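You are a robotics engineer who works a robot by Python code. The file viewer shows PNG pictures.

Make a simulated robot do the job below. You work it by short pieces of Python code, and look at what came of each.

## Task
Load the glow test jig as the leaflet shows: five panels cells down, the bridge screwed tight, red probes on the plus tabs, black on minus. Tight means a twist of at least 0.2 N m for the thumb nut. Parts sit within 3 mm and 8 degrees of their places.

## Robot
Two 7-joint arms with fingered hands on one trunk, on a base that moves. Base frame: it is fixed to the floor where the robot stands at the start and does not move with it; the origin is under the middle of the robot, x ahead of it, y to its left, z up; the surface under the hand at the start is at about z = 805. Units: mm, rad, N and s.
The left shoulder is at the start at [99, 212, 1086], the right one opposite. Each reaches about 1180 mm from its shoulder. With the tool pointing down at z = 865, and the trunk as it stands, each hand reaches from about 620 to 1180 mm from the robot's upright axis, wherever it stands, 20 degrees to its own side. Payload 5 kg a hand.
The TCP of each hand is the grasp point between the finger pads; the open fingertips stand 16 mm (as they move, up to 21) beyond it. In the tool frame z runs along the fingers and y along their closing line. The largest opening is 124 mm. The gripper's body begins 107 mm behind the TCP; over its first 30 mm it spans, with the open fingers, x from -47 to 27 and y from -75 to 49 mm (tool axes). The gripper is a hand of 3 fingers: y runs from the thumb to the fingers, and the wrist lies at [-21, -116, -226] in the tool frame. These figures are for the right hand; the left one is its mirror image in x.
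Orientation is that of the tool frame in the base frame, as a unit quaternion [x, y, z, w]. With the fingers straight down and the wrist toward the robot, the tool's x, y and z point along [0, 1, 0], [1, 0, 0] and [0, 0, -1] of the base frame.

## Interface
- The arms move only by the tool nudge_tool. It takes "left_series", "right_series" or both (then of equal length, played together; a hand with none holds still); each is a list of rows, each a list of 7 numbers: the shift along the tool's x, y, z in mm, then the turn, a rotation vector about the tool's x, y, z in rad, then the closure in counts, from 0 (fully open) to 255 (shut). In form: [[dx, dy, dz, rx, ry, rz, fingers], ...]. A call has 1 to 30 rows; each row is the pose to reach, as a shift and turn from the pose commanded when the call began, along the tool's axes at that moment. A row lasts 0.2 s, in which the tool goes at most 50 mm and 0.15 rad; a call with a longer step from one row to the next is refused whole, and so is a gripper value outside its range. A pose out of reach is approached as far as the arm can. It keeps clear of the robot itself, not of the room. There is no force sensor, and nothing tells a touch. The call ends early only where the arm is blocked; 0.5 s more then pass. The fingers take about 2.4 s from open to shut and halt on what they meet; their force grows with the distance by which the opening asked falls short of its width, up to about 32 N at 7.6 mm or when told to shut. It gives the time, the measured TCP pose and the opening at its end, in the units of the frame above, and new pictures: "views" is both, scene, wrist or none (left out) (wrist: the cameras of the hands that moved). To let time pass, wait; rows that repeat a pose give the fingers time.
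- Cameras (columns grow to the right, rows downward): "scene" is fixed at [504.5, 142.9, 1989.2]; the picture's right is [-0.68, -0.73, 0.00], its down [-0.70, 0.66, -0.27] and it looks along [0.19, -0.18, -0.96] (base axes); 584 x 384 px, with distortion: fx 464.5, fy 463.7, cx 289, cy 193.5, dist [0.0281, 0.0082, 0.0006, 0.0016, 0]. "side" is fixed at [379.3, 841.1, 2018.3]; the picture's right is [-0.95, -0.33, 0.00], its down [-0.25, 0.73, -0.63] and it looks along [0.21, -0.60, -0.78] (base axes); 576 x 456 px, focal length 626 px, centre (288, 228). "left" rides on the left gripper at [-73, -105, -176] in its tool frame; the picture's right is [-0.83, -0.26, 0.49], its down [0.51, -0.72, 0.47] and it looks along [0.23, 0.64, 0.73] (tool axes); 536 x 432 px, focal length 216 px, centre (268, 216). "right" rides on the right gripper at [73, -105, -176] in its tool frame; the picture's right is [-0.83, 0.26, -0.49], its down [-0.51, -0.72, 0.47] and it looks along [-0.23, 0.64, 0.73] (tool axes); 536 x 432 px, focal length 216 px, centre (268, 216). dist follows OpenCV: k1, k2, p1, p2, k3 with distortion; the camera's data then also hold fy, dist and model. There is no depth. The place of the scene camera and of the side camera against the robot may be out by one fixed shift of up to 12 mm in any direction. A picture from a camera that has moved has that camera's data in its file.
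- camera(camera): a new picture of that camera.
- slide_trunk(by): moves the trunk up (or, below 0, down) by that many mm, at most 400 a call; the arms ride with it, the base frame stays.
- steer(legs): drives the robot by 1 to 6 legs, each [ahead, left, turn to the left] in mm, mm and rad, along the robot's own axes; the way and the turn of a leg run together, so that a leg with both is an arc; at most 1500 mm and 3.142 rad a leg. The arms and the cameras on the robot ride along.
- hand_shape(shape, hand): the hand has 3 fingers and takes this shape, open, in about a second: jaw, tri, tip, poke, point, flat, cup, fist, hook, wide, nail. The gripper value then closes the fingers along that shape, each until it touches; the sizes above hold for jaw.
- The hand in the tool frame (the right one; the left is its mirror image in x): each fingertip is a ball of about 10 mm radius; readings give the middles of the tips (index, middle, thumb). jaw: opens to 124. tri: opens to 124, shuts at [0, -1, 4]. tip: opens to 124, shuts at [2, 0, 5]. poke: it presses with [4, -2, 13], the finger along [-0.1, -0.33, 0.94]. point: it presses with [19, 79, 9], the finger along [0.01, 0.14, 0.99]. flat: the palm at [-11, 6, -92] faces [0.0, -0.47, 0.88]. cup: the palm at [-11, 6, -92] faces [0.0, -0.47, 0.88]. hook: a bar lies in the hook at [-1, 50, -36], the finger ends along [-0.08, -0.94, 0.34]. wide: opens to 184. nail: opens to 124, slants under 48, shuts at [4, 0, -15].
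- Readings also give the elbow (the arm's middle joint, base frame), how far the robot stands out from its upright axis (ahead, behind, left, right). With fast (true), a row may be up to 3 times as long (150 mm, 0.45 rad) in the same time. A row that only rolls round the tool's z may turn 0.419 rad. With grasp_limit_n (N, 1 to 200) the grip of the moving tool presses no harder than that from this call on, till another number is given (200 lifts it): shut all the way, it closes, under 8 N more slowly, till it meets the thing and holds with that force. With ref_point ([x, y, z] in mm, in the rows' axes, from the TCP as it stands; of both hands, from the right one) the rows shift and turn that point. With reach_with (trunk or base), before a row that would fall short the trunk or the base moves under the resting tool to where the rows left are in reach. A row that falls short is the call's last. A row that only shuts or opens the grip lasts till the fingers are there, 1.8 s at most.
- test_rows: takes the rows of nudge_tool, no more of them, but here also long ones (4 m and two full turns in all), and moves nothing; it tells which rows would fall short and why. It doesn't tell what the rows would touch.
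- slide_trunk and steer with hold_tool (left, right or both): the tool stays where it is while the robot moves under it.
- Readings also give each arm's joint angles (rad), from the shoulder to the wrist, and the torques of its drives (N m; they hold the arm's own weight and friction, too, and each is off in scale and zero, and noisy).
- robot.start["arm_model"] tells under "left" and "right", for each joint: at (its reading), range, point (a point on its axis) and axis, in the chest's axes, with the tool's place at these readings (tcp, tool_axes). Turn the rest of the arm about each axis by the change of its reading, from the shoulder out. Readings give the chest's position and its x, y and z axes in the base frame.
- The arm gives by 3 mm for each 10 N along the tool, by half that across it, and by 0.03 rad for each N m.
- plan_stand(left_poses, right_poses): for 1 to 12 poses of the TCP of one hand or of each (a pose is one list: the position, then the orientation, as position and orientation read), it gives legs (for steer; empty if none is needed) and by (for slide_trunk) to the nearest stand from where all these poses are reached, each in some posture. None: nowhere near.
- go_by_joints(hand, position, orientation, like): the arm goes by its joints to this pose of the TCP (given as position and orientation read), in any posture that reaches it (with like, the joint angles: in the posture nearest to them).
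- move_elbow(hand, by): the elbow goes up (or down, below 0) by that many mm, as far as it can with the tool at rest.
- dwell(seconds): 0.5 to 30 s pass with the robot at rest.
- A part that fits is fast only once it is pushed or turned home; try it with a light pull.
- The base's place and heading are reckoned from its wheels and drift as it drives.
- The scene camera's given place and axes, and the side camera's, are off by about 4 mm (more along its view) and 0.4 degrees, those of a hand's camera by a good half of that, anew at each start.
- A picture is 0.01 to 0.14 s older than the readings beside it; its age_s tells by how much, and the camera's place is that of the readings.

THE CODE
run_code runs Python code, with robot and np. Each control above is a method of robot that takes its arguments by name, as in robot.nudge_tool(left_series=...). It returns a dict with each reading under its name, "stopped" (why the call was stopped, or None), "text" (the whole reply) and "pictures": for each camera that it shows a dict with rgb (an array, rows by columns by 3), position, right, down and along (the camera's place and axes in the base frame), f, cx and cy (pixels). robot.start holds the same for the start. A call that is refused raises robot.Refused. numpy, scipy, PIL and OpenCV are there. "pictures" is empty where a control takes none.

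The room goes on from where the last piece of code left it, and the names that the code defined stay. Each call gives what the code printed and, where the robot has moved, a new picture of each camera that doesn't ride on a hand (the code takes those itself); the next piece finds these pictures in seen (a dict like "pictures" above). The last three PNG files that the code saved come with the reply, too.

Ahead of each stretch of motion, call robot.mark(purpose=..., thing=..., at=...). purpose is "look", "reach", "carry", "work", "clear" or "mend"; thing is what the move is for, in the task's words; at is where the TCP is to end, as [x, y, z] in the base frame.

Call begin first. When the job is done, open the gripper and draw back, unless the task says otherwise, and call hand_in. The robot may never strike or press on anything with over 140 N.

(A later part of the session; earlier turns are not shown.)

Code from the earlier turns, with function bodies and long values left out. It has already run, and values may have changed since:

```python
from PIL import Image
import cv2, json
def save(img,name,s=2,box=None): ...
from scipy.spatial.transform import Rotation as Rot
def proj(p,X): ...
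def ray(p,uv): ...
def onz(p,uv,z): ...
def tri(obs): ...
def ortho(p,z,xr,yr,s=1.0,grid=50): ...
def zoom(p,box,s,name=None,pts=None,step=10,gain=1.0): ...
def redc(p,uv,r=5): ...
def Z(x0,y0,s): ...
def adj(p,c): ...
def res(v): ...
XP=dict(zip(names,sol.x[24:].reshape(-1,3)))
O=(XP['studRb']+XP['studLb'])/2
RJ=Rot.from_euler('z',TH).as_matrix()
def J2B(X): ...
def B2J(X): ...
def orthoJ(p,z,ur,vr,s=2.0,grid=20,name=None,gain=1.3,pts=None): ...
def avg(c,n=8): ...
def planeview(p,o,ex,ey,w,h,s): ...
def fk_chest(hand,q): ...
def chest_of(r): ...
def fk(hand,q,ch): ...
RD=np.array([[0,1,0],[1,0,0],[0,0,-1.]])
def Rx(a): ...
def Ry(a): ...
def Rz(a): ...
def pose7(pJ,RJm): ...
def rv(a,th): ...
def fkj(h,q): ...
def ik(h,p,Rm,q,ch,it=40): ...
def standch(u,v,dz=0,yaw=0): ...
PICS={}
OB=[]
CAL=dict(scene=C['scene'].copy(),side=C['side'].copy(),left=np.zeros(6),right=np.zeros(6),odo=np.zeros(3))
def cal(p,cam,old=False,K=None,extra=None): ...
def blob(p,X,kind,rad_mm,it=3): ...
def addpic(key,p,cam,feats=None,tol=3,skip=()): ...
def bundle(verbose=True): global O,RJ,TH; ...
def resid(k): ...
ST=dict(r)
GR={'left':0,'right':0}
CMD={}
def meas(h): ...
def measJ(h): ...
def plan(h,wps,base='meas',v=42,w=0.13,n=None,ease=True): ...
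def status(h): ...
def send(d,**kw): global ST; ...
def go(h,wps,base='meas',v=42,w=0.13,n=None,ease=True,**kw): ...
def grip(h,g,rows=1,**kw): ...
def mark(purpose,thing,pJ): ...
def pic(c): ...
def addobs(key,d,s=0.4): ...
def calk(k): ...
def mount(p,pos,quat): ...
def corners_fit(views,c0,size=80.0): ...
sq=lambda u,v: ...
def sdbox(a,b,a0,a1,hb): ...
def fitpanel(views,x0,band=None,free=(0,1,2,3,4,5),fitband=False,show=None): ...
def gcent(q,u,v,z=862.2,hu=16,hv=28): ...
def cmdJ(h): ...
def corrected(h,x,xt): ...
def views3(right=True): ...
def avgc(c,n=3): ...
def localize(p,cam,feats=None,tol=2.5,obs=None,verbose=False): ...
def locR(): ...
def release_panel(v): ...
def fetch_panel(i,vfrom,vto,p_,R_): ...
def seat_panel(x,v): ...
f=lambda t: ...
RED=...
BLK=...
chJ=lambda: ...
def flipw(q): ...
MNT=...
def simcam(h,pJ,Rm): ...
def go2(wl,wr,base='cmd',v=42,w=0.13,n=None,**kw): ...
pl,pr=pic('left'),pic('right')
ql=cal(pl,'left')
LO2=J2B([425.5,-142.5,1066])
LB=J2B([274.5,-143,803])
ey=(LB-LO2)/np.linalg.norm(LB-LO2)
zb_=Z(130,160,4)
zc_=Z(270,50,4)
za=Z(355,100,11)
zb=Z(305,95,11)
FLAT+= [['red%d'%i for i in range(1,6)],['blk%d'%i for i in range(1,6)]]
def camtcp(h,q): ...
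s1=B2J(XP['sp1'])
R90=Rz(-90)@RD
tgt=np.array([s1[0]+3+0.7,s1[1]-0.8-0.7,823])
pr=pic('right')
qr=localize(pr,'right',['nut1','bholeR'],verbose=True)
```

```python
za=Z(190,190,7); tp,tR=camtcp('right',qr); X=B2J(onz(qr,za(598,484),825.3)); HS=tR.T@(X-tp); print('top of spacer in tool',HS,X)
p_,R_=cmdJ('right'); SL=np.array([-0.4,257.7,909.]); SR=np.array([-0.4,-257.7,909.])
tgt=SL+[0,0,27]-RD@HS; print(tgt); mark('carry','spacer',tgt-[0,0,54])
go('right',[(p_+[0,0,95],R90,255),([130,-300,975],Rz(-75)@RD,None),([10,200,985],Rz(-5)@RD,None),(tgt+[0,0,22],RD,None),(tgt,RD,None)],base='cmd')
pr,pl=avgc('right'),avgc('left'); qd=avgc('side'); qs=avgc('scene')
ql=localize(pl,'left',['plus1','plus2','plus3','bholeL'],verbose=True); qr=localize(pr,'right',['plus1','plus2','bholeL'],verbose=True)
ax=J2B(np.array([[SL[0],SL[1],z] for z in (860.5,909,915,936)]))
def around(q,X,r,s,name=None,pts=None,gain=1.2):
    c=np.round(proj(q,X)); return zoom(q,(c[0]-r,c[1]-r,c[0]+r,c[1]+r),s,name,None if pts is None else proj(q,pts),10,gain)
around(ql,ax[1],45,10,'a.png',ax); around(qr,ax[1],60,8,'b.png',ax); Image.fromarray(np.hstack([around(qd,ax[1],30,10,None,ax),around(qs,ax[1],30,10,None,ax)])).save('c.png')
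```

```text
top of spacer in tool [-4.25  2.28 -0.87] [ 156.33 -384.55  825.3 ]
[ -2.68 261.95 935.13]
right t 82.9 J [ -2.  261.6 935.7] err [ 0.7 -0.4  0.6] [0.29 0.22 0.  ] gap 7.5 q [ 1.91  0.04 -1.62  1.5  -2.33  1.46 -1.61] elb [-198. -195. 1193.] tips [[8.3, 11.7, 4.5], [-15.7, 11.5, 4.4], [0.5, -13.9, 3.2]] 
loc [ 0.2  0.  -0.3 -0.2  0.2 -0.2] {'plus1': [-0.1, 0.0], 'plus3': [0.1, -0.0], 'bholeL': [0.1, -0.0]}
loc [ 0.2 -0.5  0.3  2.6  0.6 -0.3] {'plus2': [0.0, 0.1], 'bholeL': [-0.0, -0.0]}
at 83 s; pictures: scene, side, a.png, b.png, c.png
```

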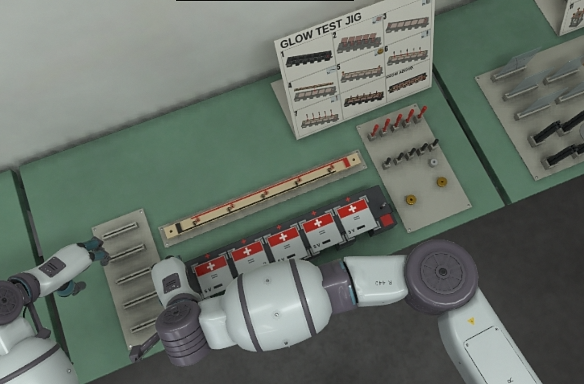

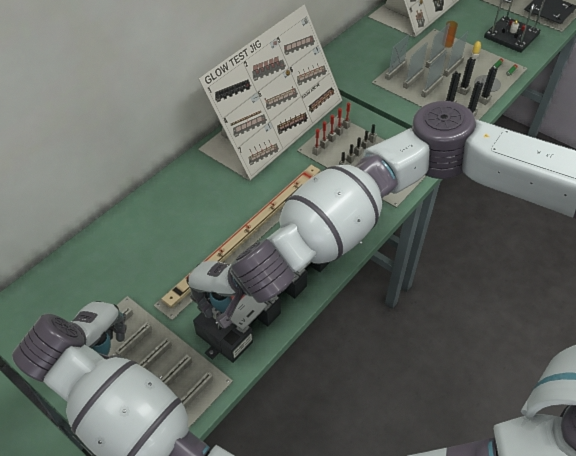

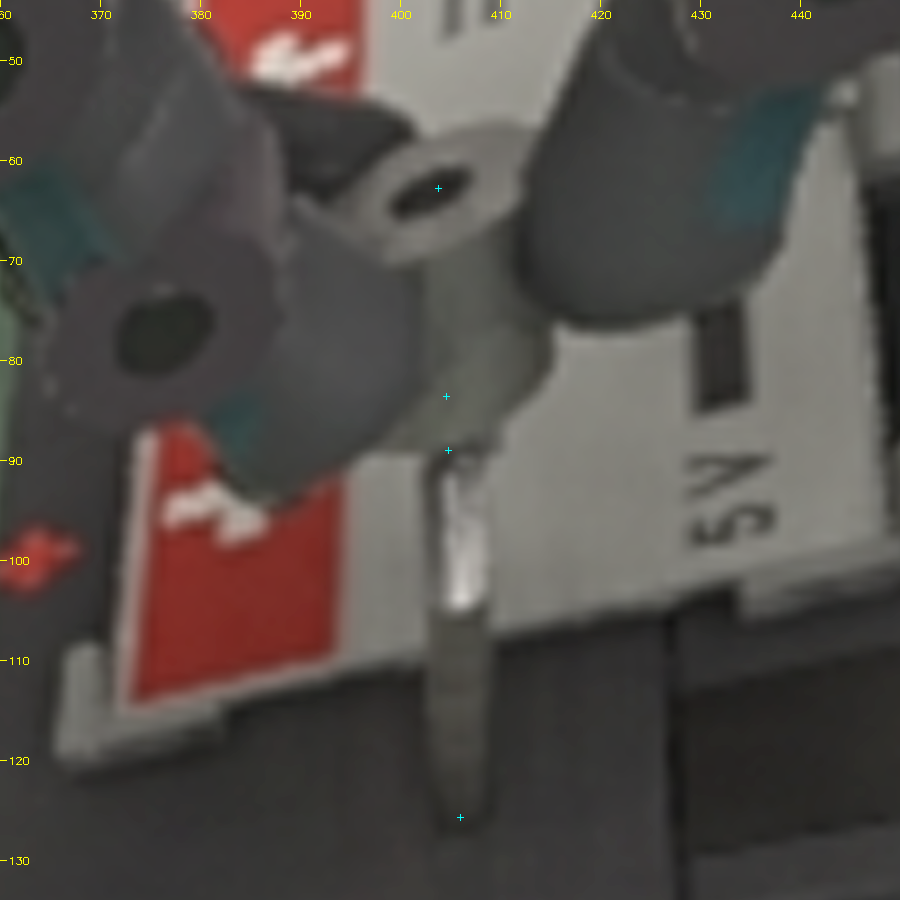

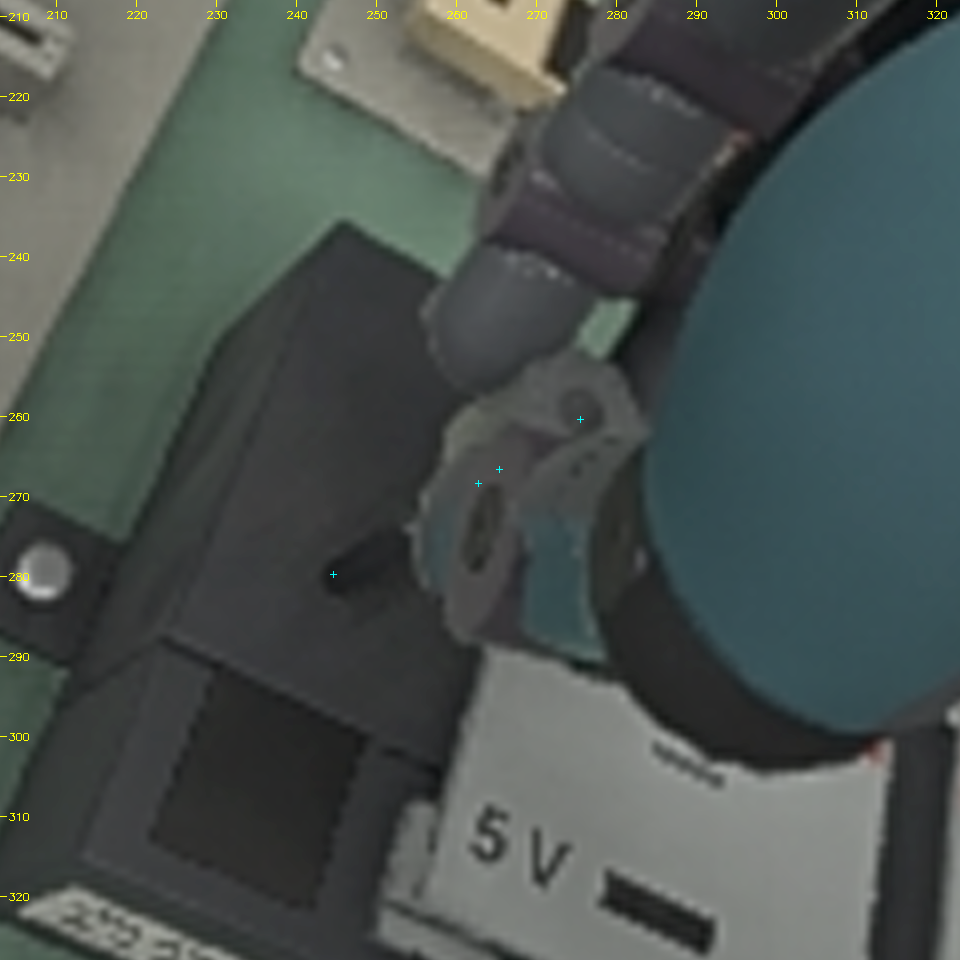

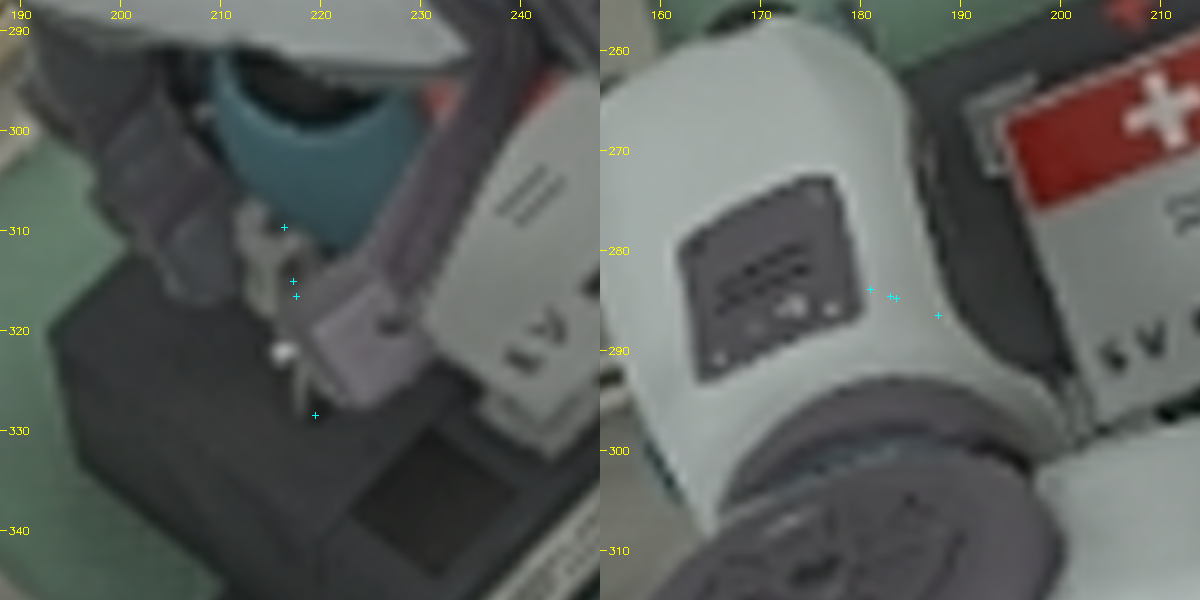

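```python
def ZA(q,X,r,s):
    c=np.round(proj(q,X)); return Z(c[0]-r,c[1]-r,s)
zl=ZA(ql,ax[1],45,10); zr=ZA(qr,ax[1],60,8)
X,e=tri([(ql,zl(430,193)),(qr,zr(579,409))]); print('bore',B2J(X),e)
def vplane(q,c,half=16,z0=855,z1=945,s=10,gain=1.3):
    """view on the upright plane through c (J) that faces the camera; returns picture and the J direction of its right"""
    cj=B2J(q['position']); d=np.array([c[0]-cj[0],c[1]-cj[1],0]); d/=np.linalg.norm(d); ex=np.array([d[1],-d[0],0])
    im=planeview(q,J2B(np.array([c[0],c[1],z1])-ex*half),RJ@ex,np.array([0,0,-1.]),2*half,z1-z0,s)
    im=(255*(im/255.0)**(1/gain)).astype(np.uint8); W=im.shape[1]
    for z in range(int(np.ceil(z0/5))*5,int(z1),5):
        r=int((z1-z)*s); cv2.line(im,(0,r),(8,r),(255,255,0),1); cv2.putText(im,str(z),(9,r+4),0,0.35,(255,255,0),1); cv2.line(im,(W//2,r-3),(W//2,r+3),(0,255,255),1)
    return im,ex
ims=[]
for q in [ql,calk('left4'),calk('left2'),calk('left3'),qr]:
    im,ex=vplane(q,SL,14); ims.append(im); print(ex)
Image.fromarray(np.hstack(ims)).save('a.png')
```

```text
bore [  0.34 258.44 936.41] [array([-0.1, -0.1]), array([-0.1,  0.1])]
[-1.   -0.03  0.  ]
[-1.   -0.03  0.  ]
[-0.32 -0.95  0.  ]
[-0.32 -0.95  0.  ]
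[-0.58 -0.81  0.  ]
at 83 s; pictures: a.png
```

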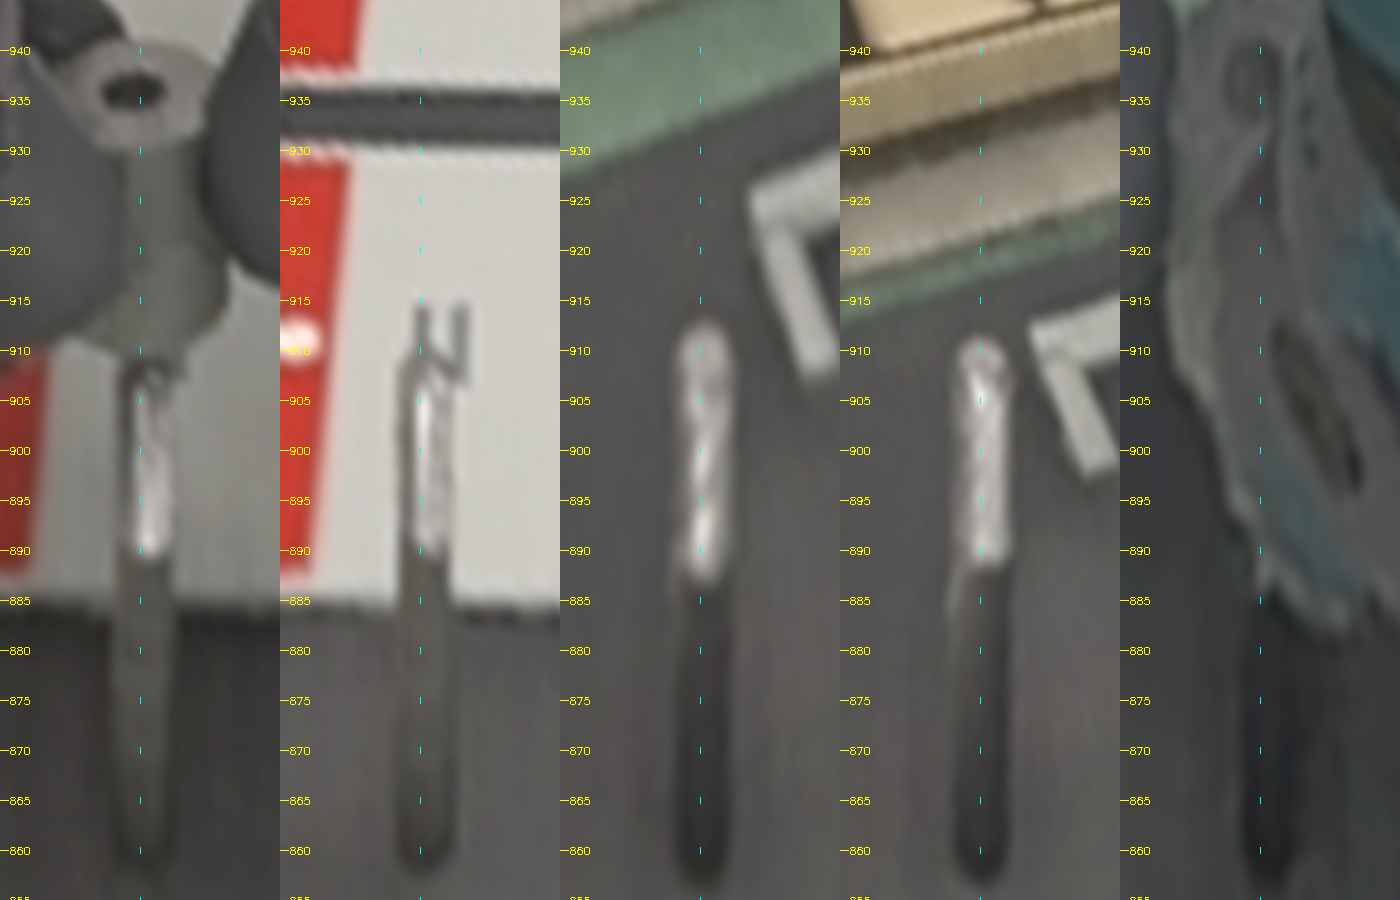

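```python
a=orthoJ(calk('right3'),825.3,(143,173),(-397,-367),16,5,gain=1.0)
b=orthoJ(qr,936.4,(-15,15),(243,273),16,5,gain=1.6)
c=orthoJ(ql,936.4,(-15,15),(243,273),16,5,gain=1.4)
d=orthoJ(calk('right3'),819.3,(-19,11),(-368.6,-338.6),16,5,gain=1.0)
e=orthoJ(qr,915.4,(-15,15),(243,273),16,5,gain=1.6)
f=orthoJ(ql,915.4,(-15,15),(243,273),16,5,gain=1.4)
Image.fromarray(np.vstack([np.hstack([a,b,c]),np.hstack([d,e,f])])).save('a.png')
```

```text
at 83 s; pictures: a.png
```

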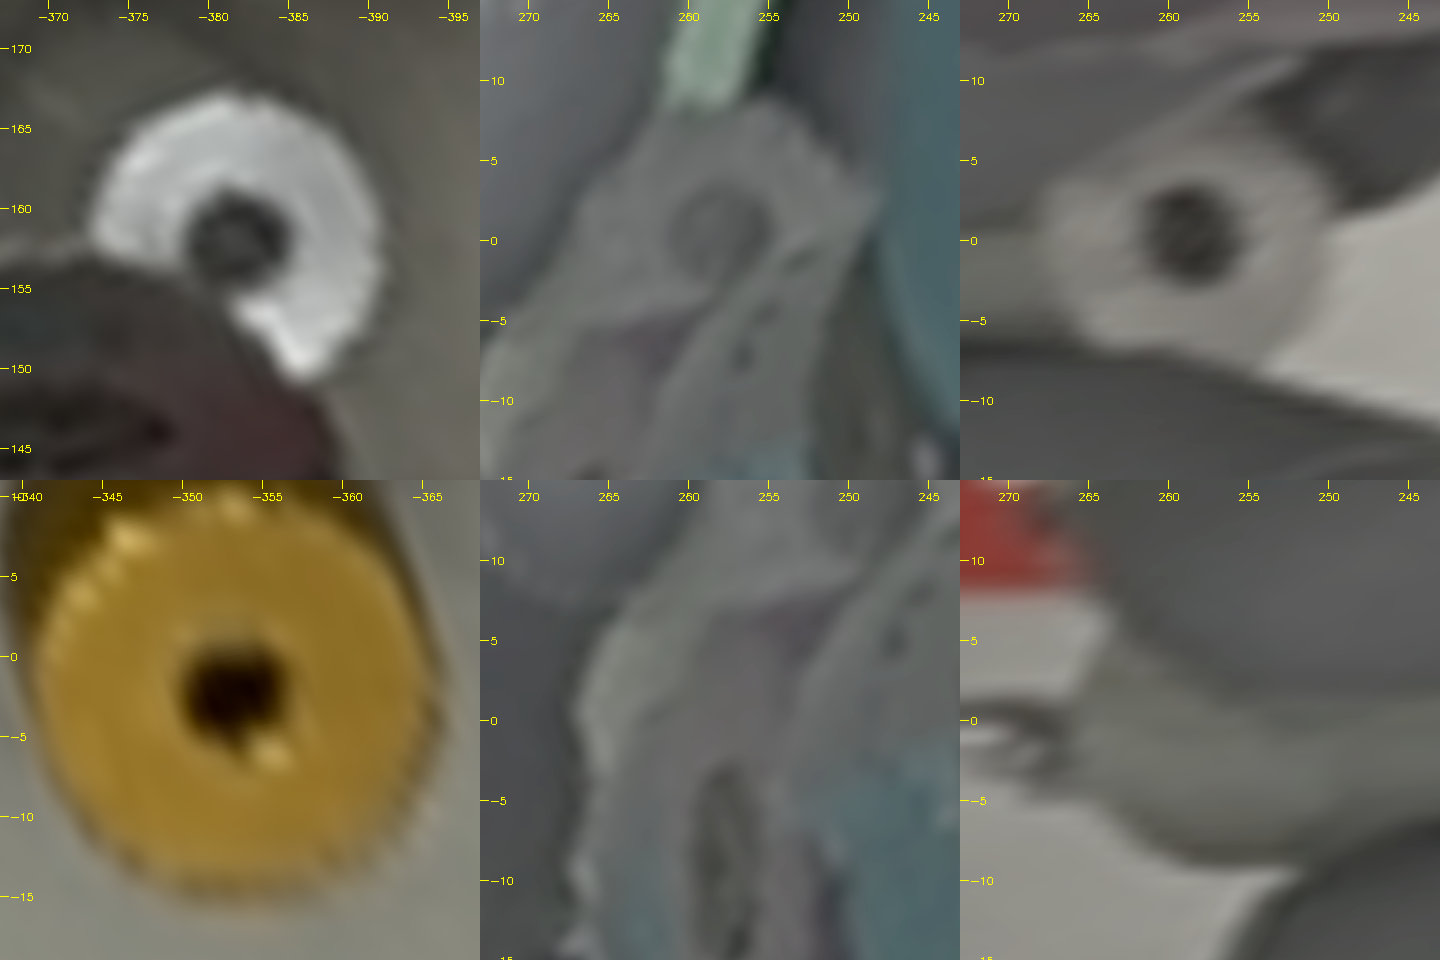

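```python
def shiftrot(h,d,rotJ=None,about=None):
    p,Rm=cmdJ(h); dR=np.eye(3) if rotJ is None else rotJ; c=p if about is None else np.array(about,float)
    return c+dR@(p-c)+np.array(d,float),dR@Rm
def rowsto(h,poses,g=None):
    """one row per pose (J), from the tracked command"""
    p0,R0=CMD[h]; rows=[]
    for k,ps_ in enumerate(poses):
        p,Rm=J2B(ps_[0]),RJ@ps_[1]; gg=ps_[2] if len(ps_)>2 else (GR[h] if g is None else g)
        rows.append(list(map(float,np.r_[R0.T@(p-p0),Rot.from_matrix(R0.T@Rm).as_rotvec()]))+[int(gg)])
    return rows,(p,Rm),int(gg)
p_,R_=shiftrot('right',[-0.7,-0.9,-2],Ry(-1.5),[-0.3,258.1,915.4])
send({'right':rowsto('right',[(p_,R_)]+[(p_-[0,0,d],R_) for d in (2.5,5,8,12)])})
pr,pl=avgc('right'),avgc('left')
ql=localize(pl,'left',['plus1','plus2','plus3','bholeL']); qr=localize(pr,'right',['plus1','plus2','bholeL'],verbose=True)
Image.fromarray(np.hstack([vplane(ql,SL,25)[0],vplane(qr,SL,25)[0]])).save('a.png')
```

```text
right t 84.2 J [ -4.1 261.1 921.3] err [-0.2  0.1  0.2] [ 0.03 -0.06 -0.09] gap 7.5 q [ 1.9   0.05 -1.65  1.51 -2.37  1.45 -1.58] elb [-202. -194. 1187.] tips [[8.3, 11.7, 4.5], [-15.7, 11.5, 4.4], [0.5, -13.9, 3.2]] 
loc [ 0.4 -0.1 -0.1  0.5  1.9 -0.3] {'plus2': [-0.0, -0.0], 'bholeL': [-0.0, 0.0]}
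at 84 s; pictures: scene, side, a.png
```

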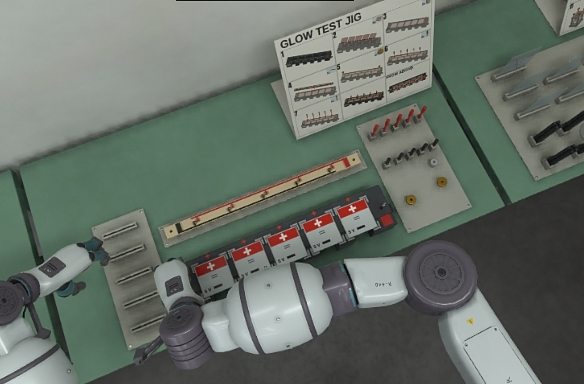

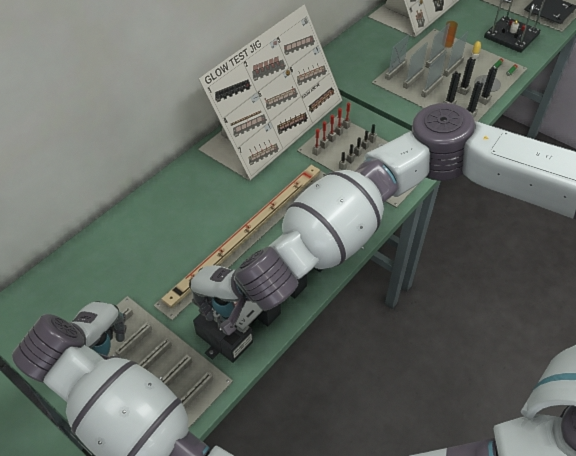

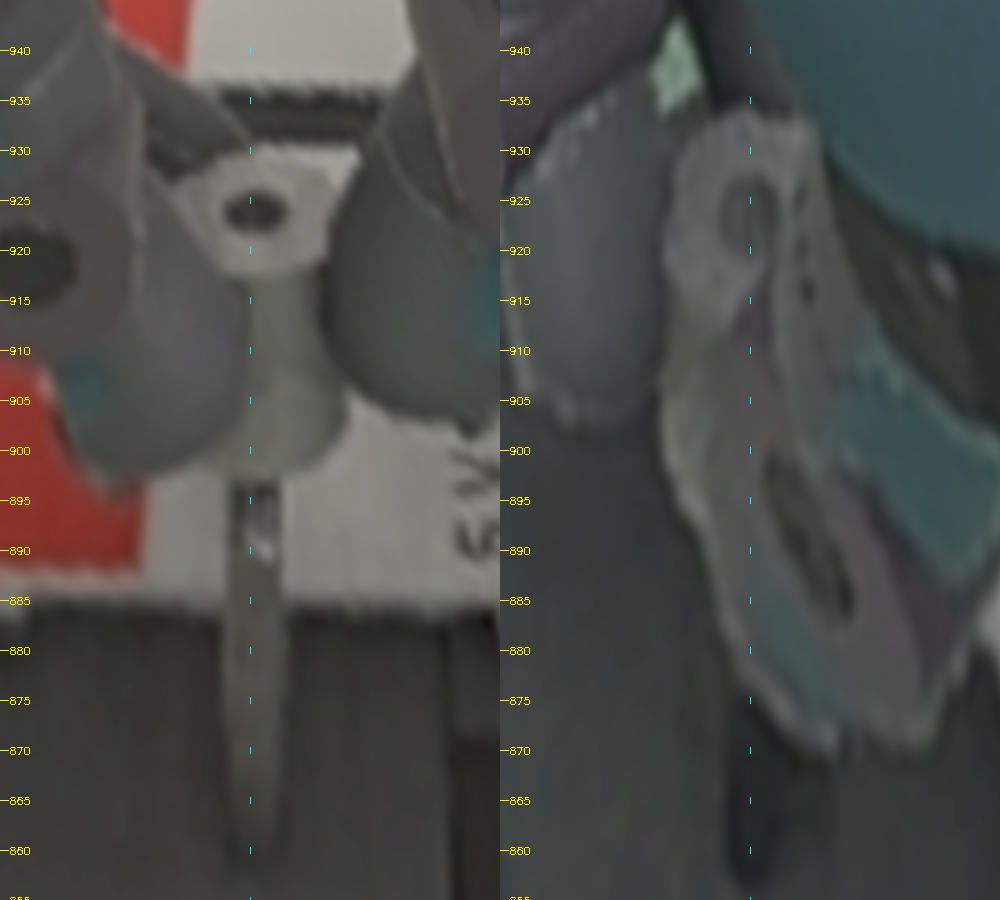

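```python
p_,R_=cmdJ('right'); p2=np.array([p_[0],p_[1],881.0]); mark('carry','spacer',p2)
go('right',[(p2,R_,None)],base='cmd',v=14)
mark('clear','spacer',p2+[0,0,60]); grip('right',205)
s2=B2J(XP['sp2']); tgt=np.array([s2[0]+3.5,s2[1]-1.0,822.5]); mark('reach','spacer',tgt)
go('right',[(p2+[0,0,52],R_,200),([5,190,975],RD,195),([55,-380,965],Rz(-80)@RD,195),(tgt+[0,0,75],R90,195),(tgt,R90,195)],base='cmd')
grip('right',255,grasp_limit_n=14)
pr=avgc('right'); qr=localize(pr,'right',['nut1','redsq','red1','red2'][:2],verbose=True); save(pr['rgb'],'r.png')
around(qr,XP['sp2'],40,10,'a.png',XP['sp2']); ql=localize(avgc('left'),'left',['plus1','plus2','plus3','bholeL'])
Image.fromarray(vplane(ql,SL,25)[0]).save('b.png')
```

```text
right t 85.4 J [ -5.5 261.4 882.5] err [-1.6  0.3  1.5] [ 0.03 -0.06 -0.09] gap 7.5 q [ 1.86  0.04 -1.67  1.49 -2.42  1.42 -1.57] elb [-204. -194. 1165.] tips [[8.3, 11.7, 4.5], [-15.7, 11.5, 4.4], [0.5, -13.9, 3.2]] 
right t 86.7 J [ -5.6 261.2 882.6] err [-1.7  0.1  1.6] [ 0.03 -0.06 -0.09] gap 24.9 q [ 1.86  0.04 -1.67  1.49 -2.41  1.42 -1.57] elb [-204. -194. 1165.] tips [[9.3, 22.0, 4.9], [-15.5, 21.8, 4.5], [-0.3, -23.2, 2.6]] 
right t 91.8 J [  70.8 -455.5  822.6] err [ 1.  -0.3  0.1] [0.  0.  0.1] gap 28.9 q [ 1.73  0.82 -1.54  1.36 -2.27  1.7  -0.99] elb [-335. -533. 1150.] tips [[8.3, 23.9, 4.5], [-15.6, 24.8, 4.9], [-0.2, -24.5, 2.7]] 
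right t 93.1 J [  70.7 -455.2  822.7] err [ 0.9 -0.   0.2] [0.  0.  0.1] gap 9.2 q [ 1.73  0.83 -1.54  1.36 -2.27  1.7  -0.99] elb [-336. -538. 1153.] tips [[8.6, 12.3, 5.2], [-16.0, 7.8, 5.5], [0.0, -20.4, 2.9]] 
loc [ 1.1 -0.5  0.2  1.3  1.4 -1.5] {'nut1': [-0.0, 0.0]}
at 93 s; pictures: scene, side, r.png, a.png, b.png
```

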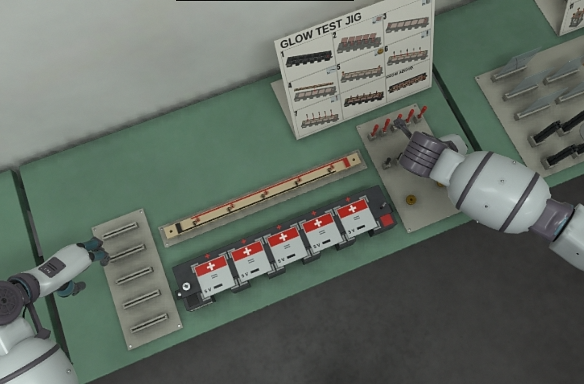

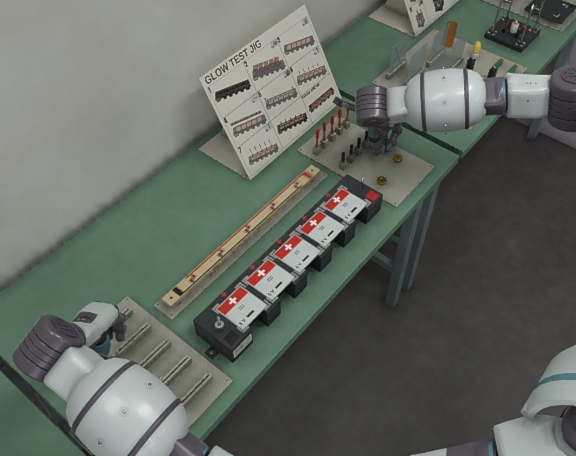

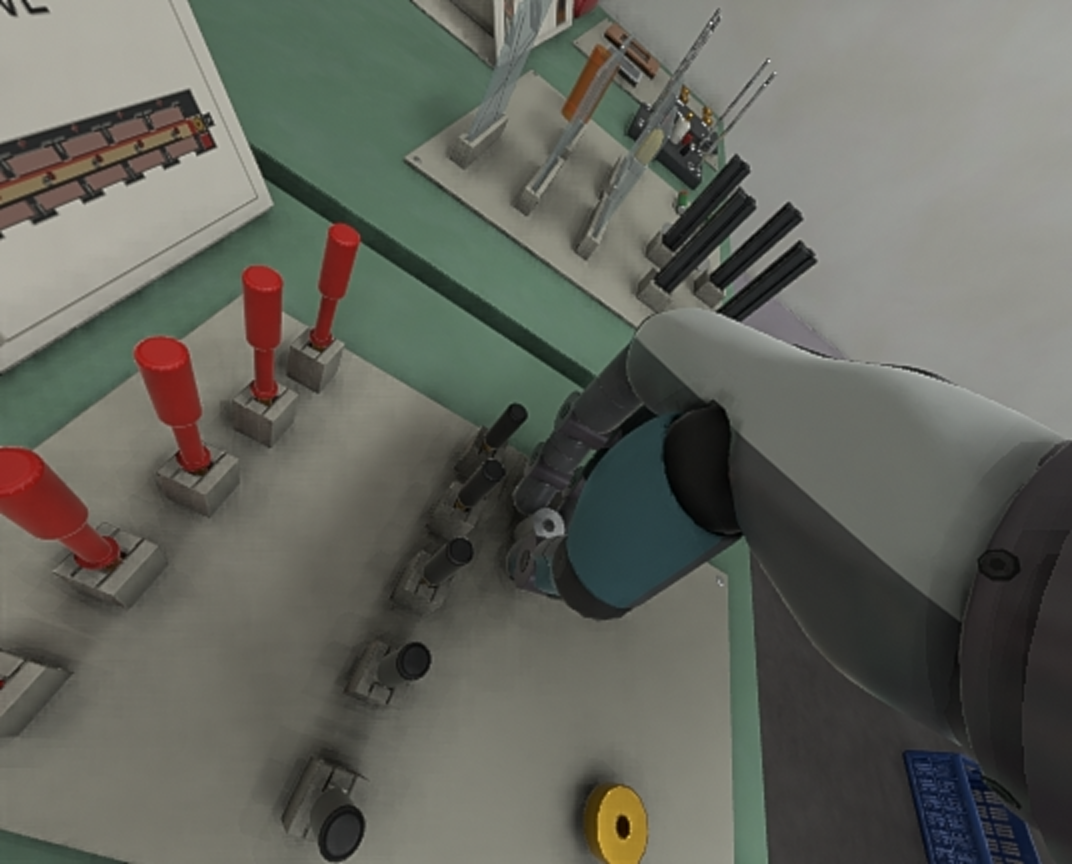

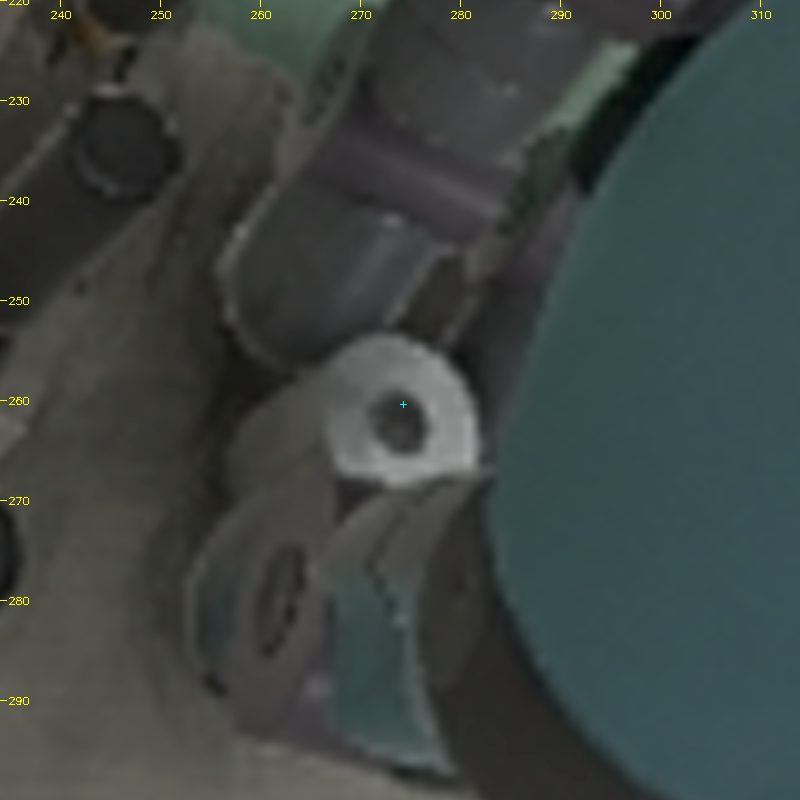

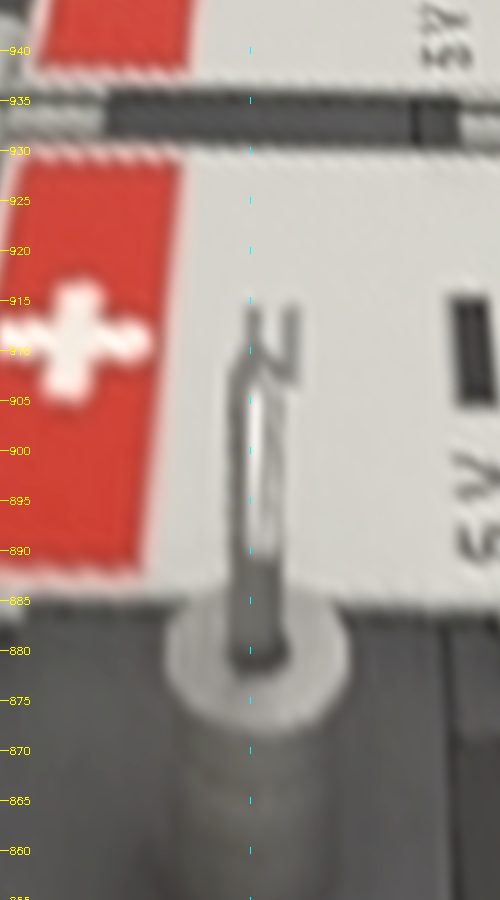

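```python
za=ZA(qr,XP['sp2'],40,10); tp,tR=camtcp('right',qr); X=B2J(onz(qr,za(399,422),825.3)); HS2=tR.T@(X-tp); print('top of spacer in tool',HS2,X,tp)
for t in ST['right_fingertips']: print(np.linalg.norm(np.array(t[:2])-HS2[:2]))
pr2=avgc('right'); around(cal(pr2,'right'),XP['sp2'],40,10,'a.png',XP['sp2']);
```

```text
top of spacer in tool [-3.22 -2.13 -1.66] [  65.84 -452.65  825.3 ] [  69.06 -454.77  823.64]
18.6492866100466
16.187307675343344
18.551890144603718
at 93 s; pictures: a.png
```

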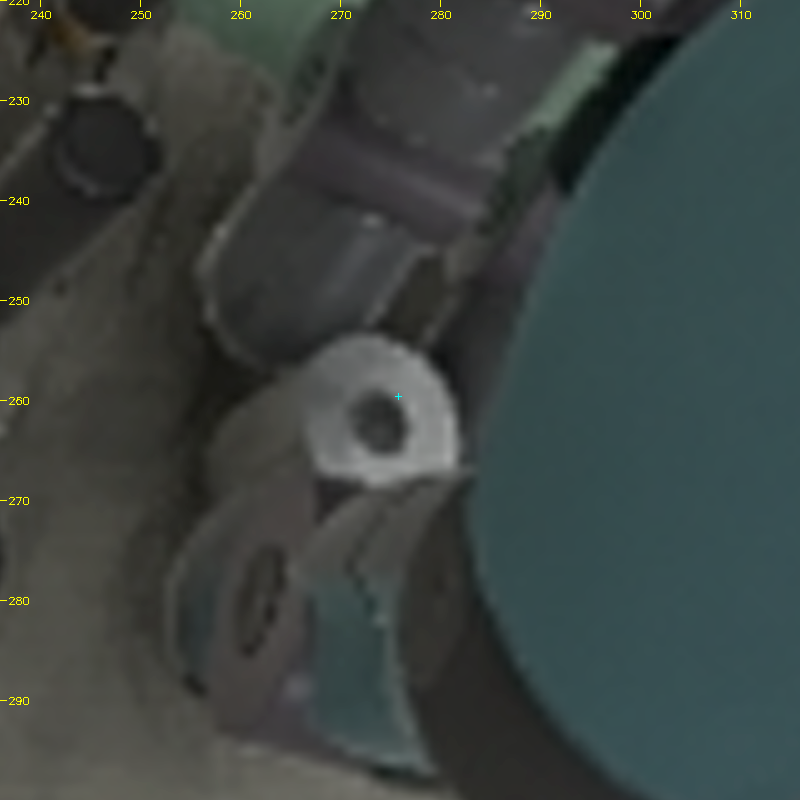

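```python
p_,R_=cmdJ('right'); RDs=Ry(-1.5)@RD
tgt=SR+[-0.3,0,26]-RDs@HS2; print(tgt); mark('carry','spacer',tgt-[0,0,53])
go('right',[(p_+[0,0,70],R90,255),([40,-380,955],Rz(-45)@RD,None),(tgt+[0,-3,20],Rz(-4)@RDs,None),(tgt,RDs,None)],base='cmd')
pr=avgc('right'); qd=avgc('side'); qs=avgc('scene')
qr=localize(pr,'right',['plus3','plus4','plus5','bholeR'],verbose=True); save(pr['rgb'],'r.png')
ims=[]
for q in [qr,qd,qs,calk('right1')]:
    im,ex=vplane(q,SR,17); ims.append(im); print(ex)
Image.fromarray(np.hstack(ims)).save('a.png')
Image.fromarray(np.hstack([orthoJ(q,935,(-18,18),(-276,-240),12,5) for q in (qr,qd,qs)])).save('b.png')
```

```text
[   1.47 -254.48  933.4 ]
right t 96.7 J [   1.1 -254.3  933.1] err [-0.4  0.2 -0.3] [0.   0.1  0.07] gap 7.7 q [ 1.87  1.06 -1.58  1.98 -2.3   1.11 -2.03] elb [-408. -611. 1203.] tips [[8.4, 10.5, 5.2], [-14.7, 8.7, 3.7], [0.0, -16.7, 3.1]] 
loc [-0.6 -0.3  0.7  1.5  0.6 -0.6] {'plus3': [-0.1, -0.0], 'plus4': [0.1, 0.0], 'plus5': [0.1, -0.0], 'bholeR': [-0.0, 0.1]}
[-0.58 -0.82  0.  ]
[-0.87 -0.49  0.  ]
[-0.89 -0.46  0.  ]
[-0.11 -0.99  0.  ]
at 97 s; pictures: scene, side, r.png, a.png, b.png
```

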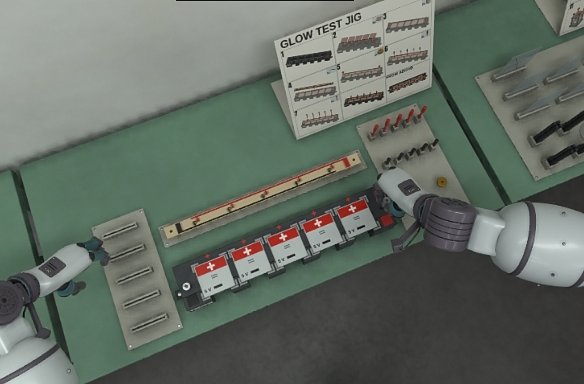

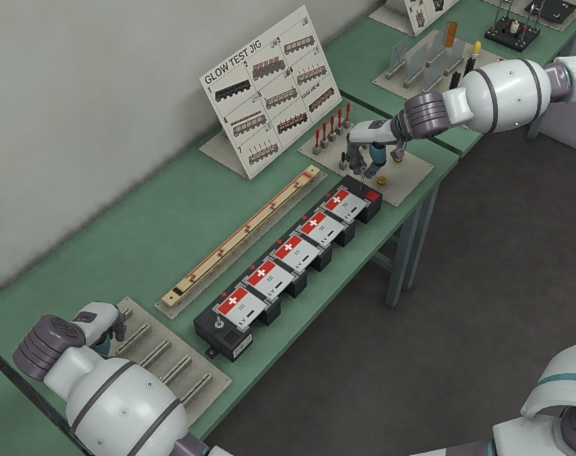

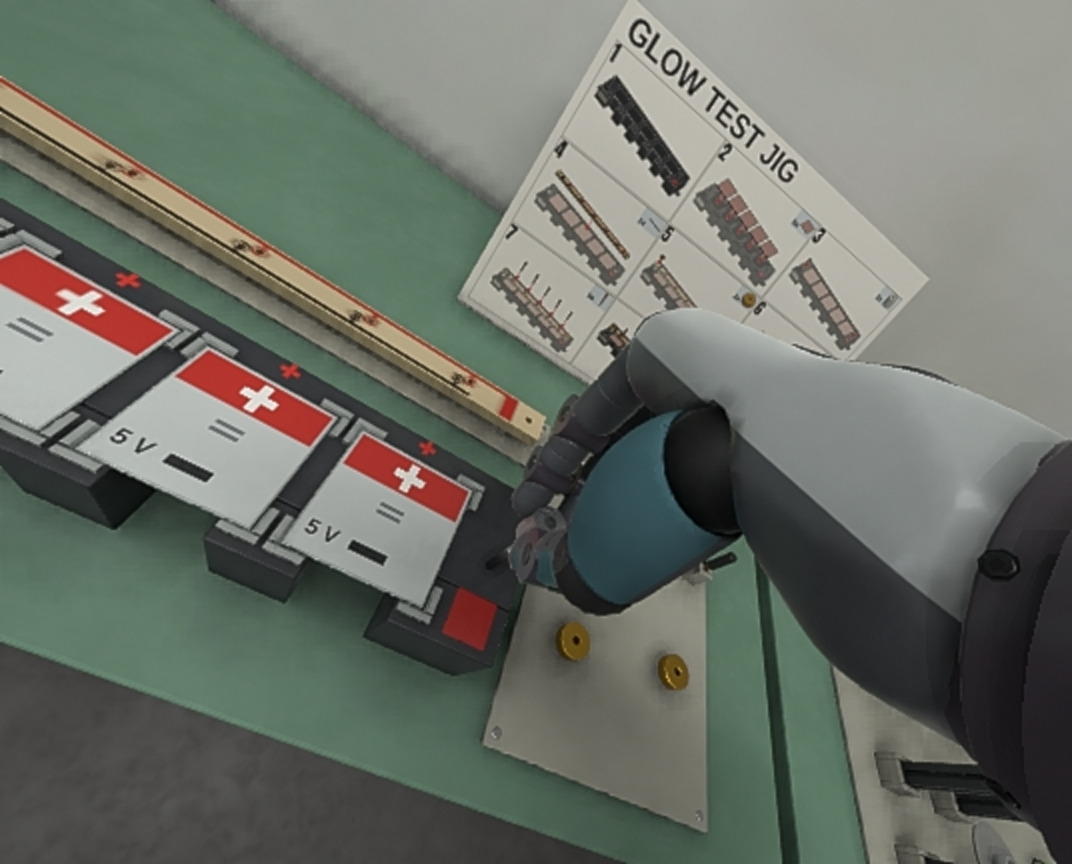

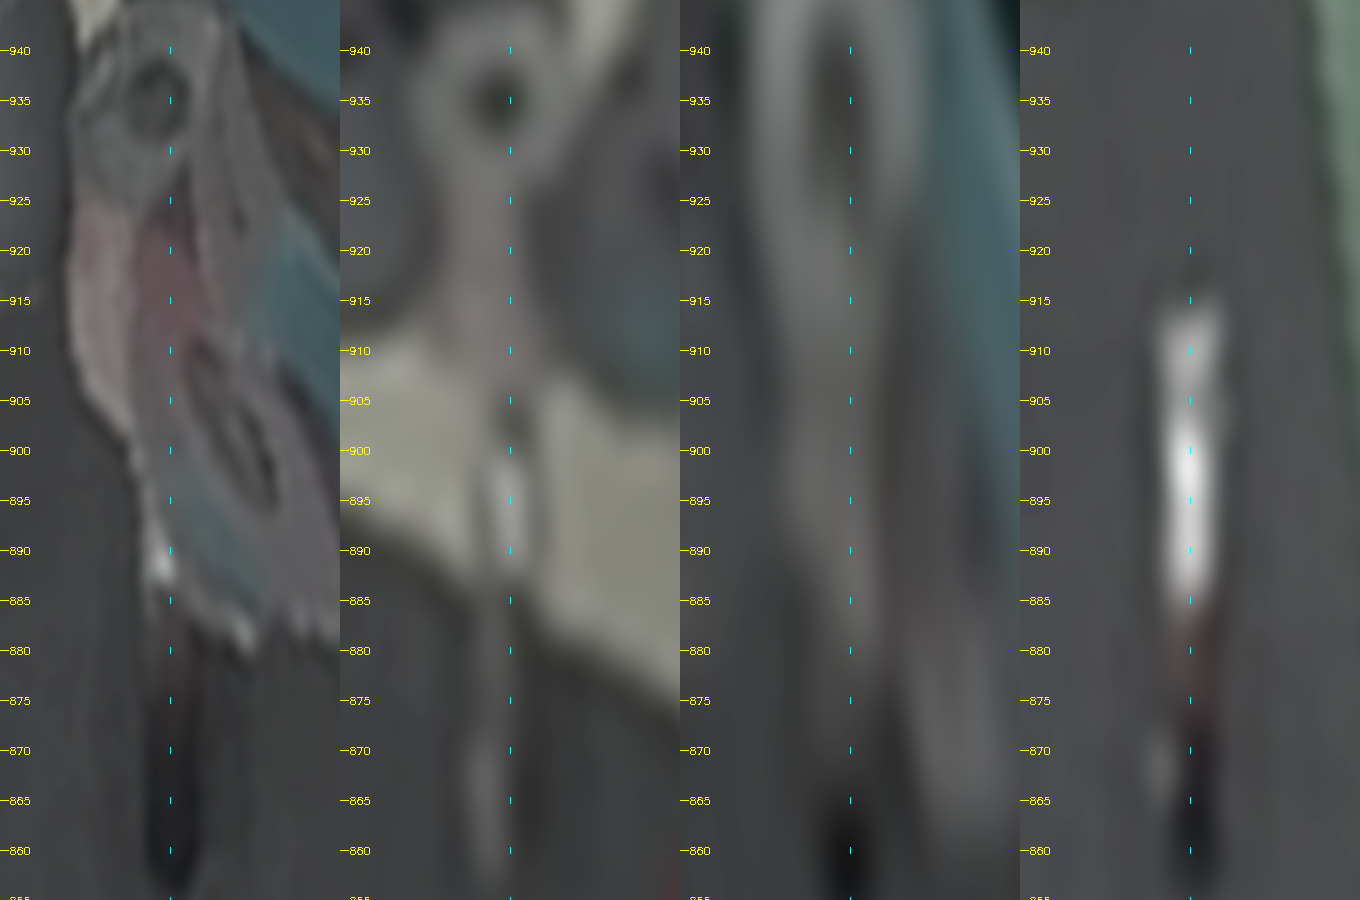

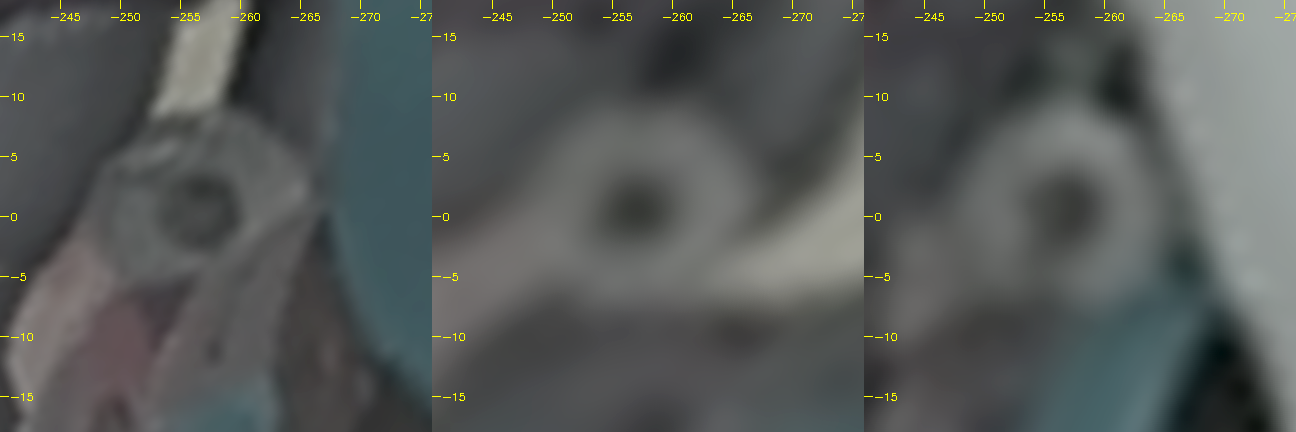

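```python
p_,R_=shiftrot('right',[-0.8,-1.0,-1.5])
send({'right':rowsto('right',[(p_,R_)]+[(p_-[0,0,d],R_) for d in (2.5,5,8,12)])})
pr=avgc('right'); qd=avgc('side')
qr=localize(pr,'right',['plus3','plus4','plus5','nut1','nut2'],verbose=True)
Image.fromarray(np.hstack([vplane(q,SR,20)[0] for q in (qr,qd)])).save('a.png')
```

```text
right t 97.9 J [   0.5 -255.2  921.5] err [-0.2  0.3  1.6] [ 0.16  0.13 -0.09] gap 8.9 q [ 1.85  1.06 -1.58  1.98 -2.32  1.09 -2.02] elb [-410. -610. 1203.] tips [[9.1, 9.8, 3.6], [-14.7, 8.7, 3.7], [-1.2, -16.8, 2.7]] 
loc [-0.4 -0.9 -1.   3.3 -1.6 -0.5] {'plus4': [0.1, 0.1], 'plus5': [-0.1, -0.0], 'nut1': [0.1, -0.1], 'nut2': [-0.1, 0.1]}
at 98 s; pictures: scene, side, a.png
```

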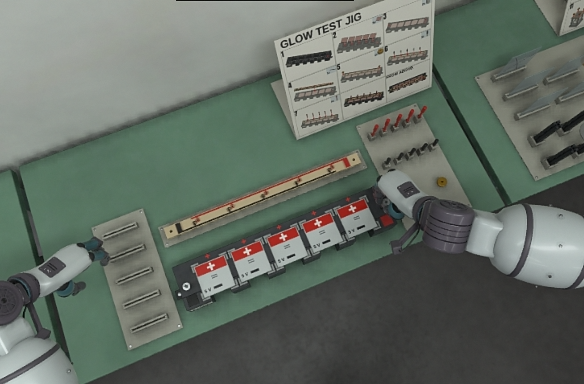

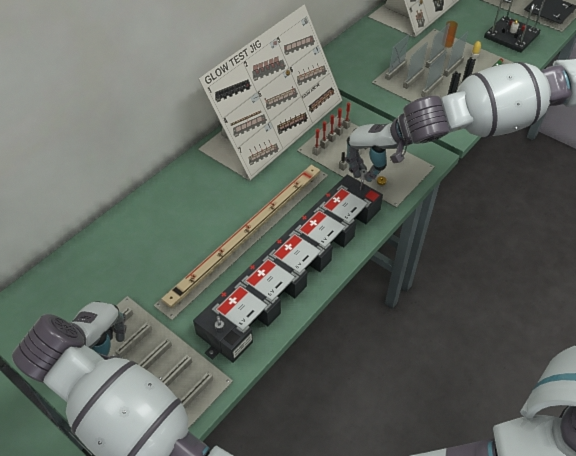

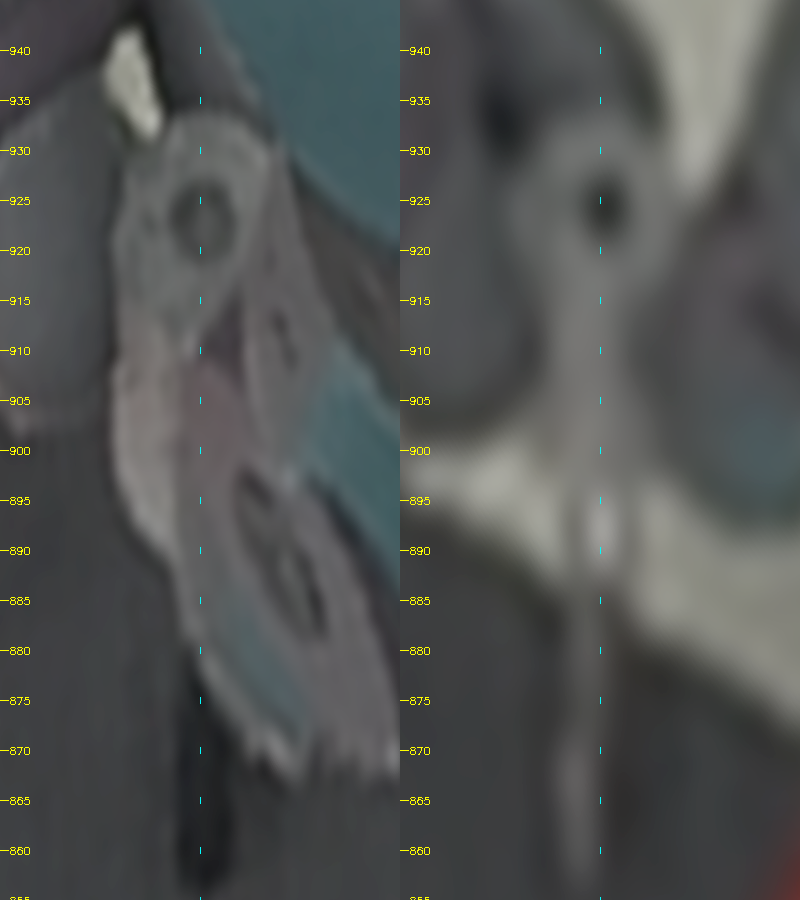

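```python
p_,R_=cmdJ('right'); p2=np.array([p_[0],p_[1],879.3]); mark('carry','spacer',p2)
go('right',[(p2,R_,None)],base='cmd',v=14)
mark('clear','spacer',p2+[0,0,55]); grip('right',203)
mark('reach','bridge',[154,-150,826])
wr=[(p2+[0,0,50],R_,195),([70,-205,950],RD,170),([150,-152,905],RD,150),([154,-150,868],RD,150)]
wl=[([120,400,935],Rz(-45)@RD,150),([140,270,945],Rz(-20)@RD,150),([153,155,905],Rz(-2)@RD,150),([154,150,868],RD,150)]
go2(wl,wr)
pl,pr=avgc('left'),avgc('right'); save(pl['rgb'],'l.png'); save(pr['rgb'],'r.png')
```

```text
right t 99.2 J [  -0.9 -254.9  879.8] err [-1.6  0.5  0.5] [ 0.16  0.13 -0.09] gap 7.3 q [ 1.81  1.04 -1.62  1.96 -2.38  1.04 -1.98] elb [-405. -602. 1187.] tips [[8.9, 10.0, 5.8], [-16.1, 10.2, 4.6], [0.0, -16.9, 3.3]] 
right t 100.7 J [  -0.6 -255.1  879.7] err [-1.3  0.4  0.4] [ 0.16  0.13 -0.09] gap 24.8 q [ 1.81  1.04 -1.62  1.96 -2.38  1.04 -1.98] elb [-405. -602. 1187.] tips [[9.4, 22.3, 5.0], [-15.8, 23.2, 5.2], [0.1, -24.4, 3.9]] 
left t 103.3 J [152.9 149.9 866.6] err [-1.1 -0.1 -1.4] [ 0.25 -0.04  0.07] gap 50.9 q [ 1.22  0.31 -0.51  1.47  0.33 -1.42  0.44] elb [-341.  345.  934.] tips [[-8.7, 34.2, 5.1], [15.9, 35.0, 5.0], [1.1, -35.9, 3.1]] 
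right t 103.3 J [ 152.9 -149.7  867.8] err [-1.1  0.3 -0.2] [ 0.13  0.19 -0.09] gap 49.0 q [ 1.84  0.65 -1.61  1.47 -2.26  1.02 -2.1 ] elb [-279. -471. 1171.] tips [[8.2, 34.8, 5.4], [-15.4, 34.7, 4.8], [-1.0, -35.9, 2.6]]
at 103 s; pictures: scene, side, l.png, r.png
```

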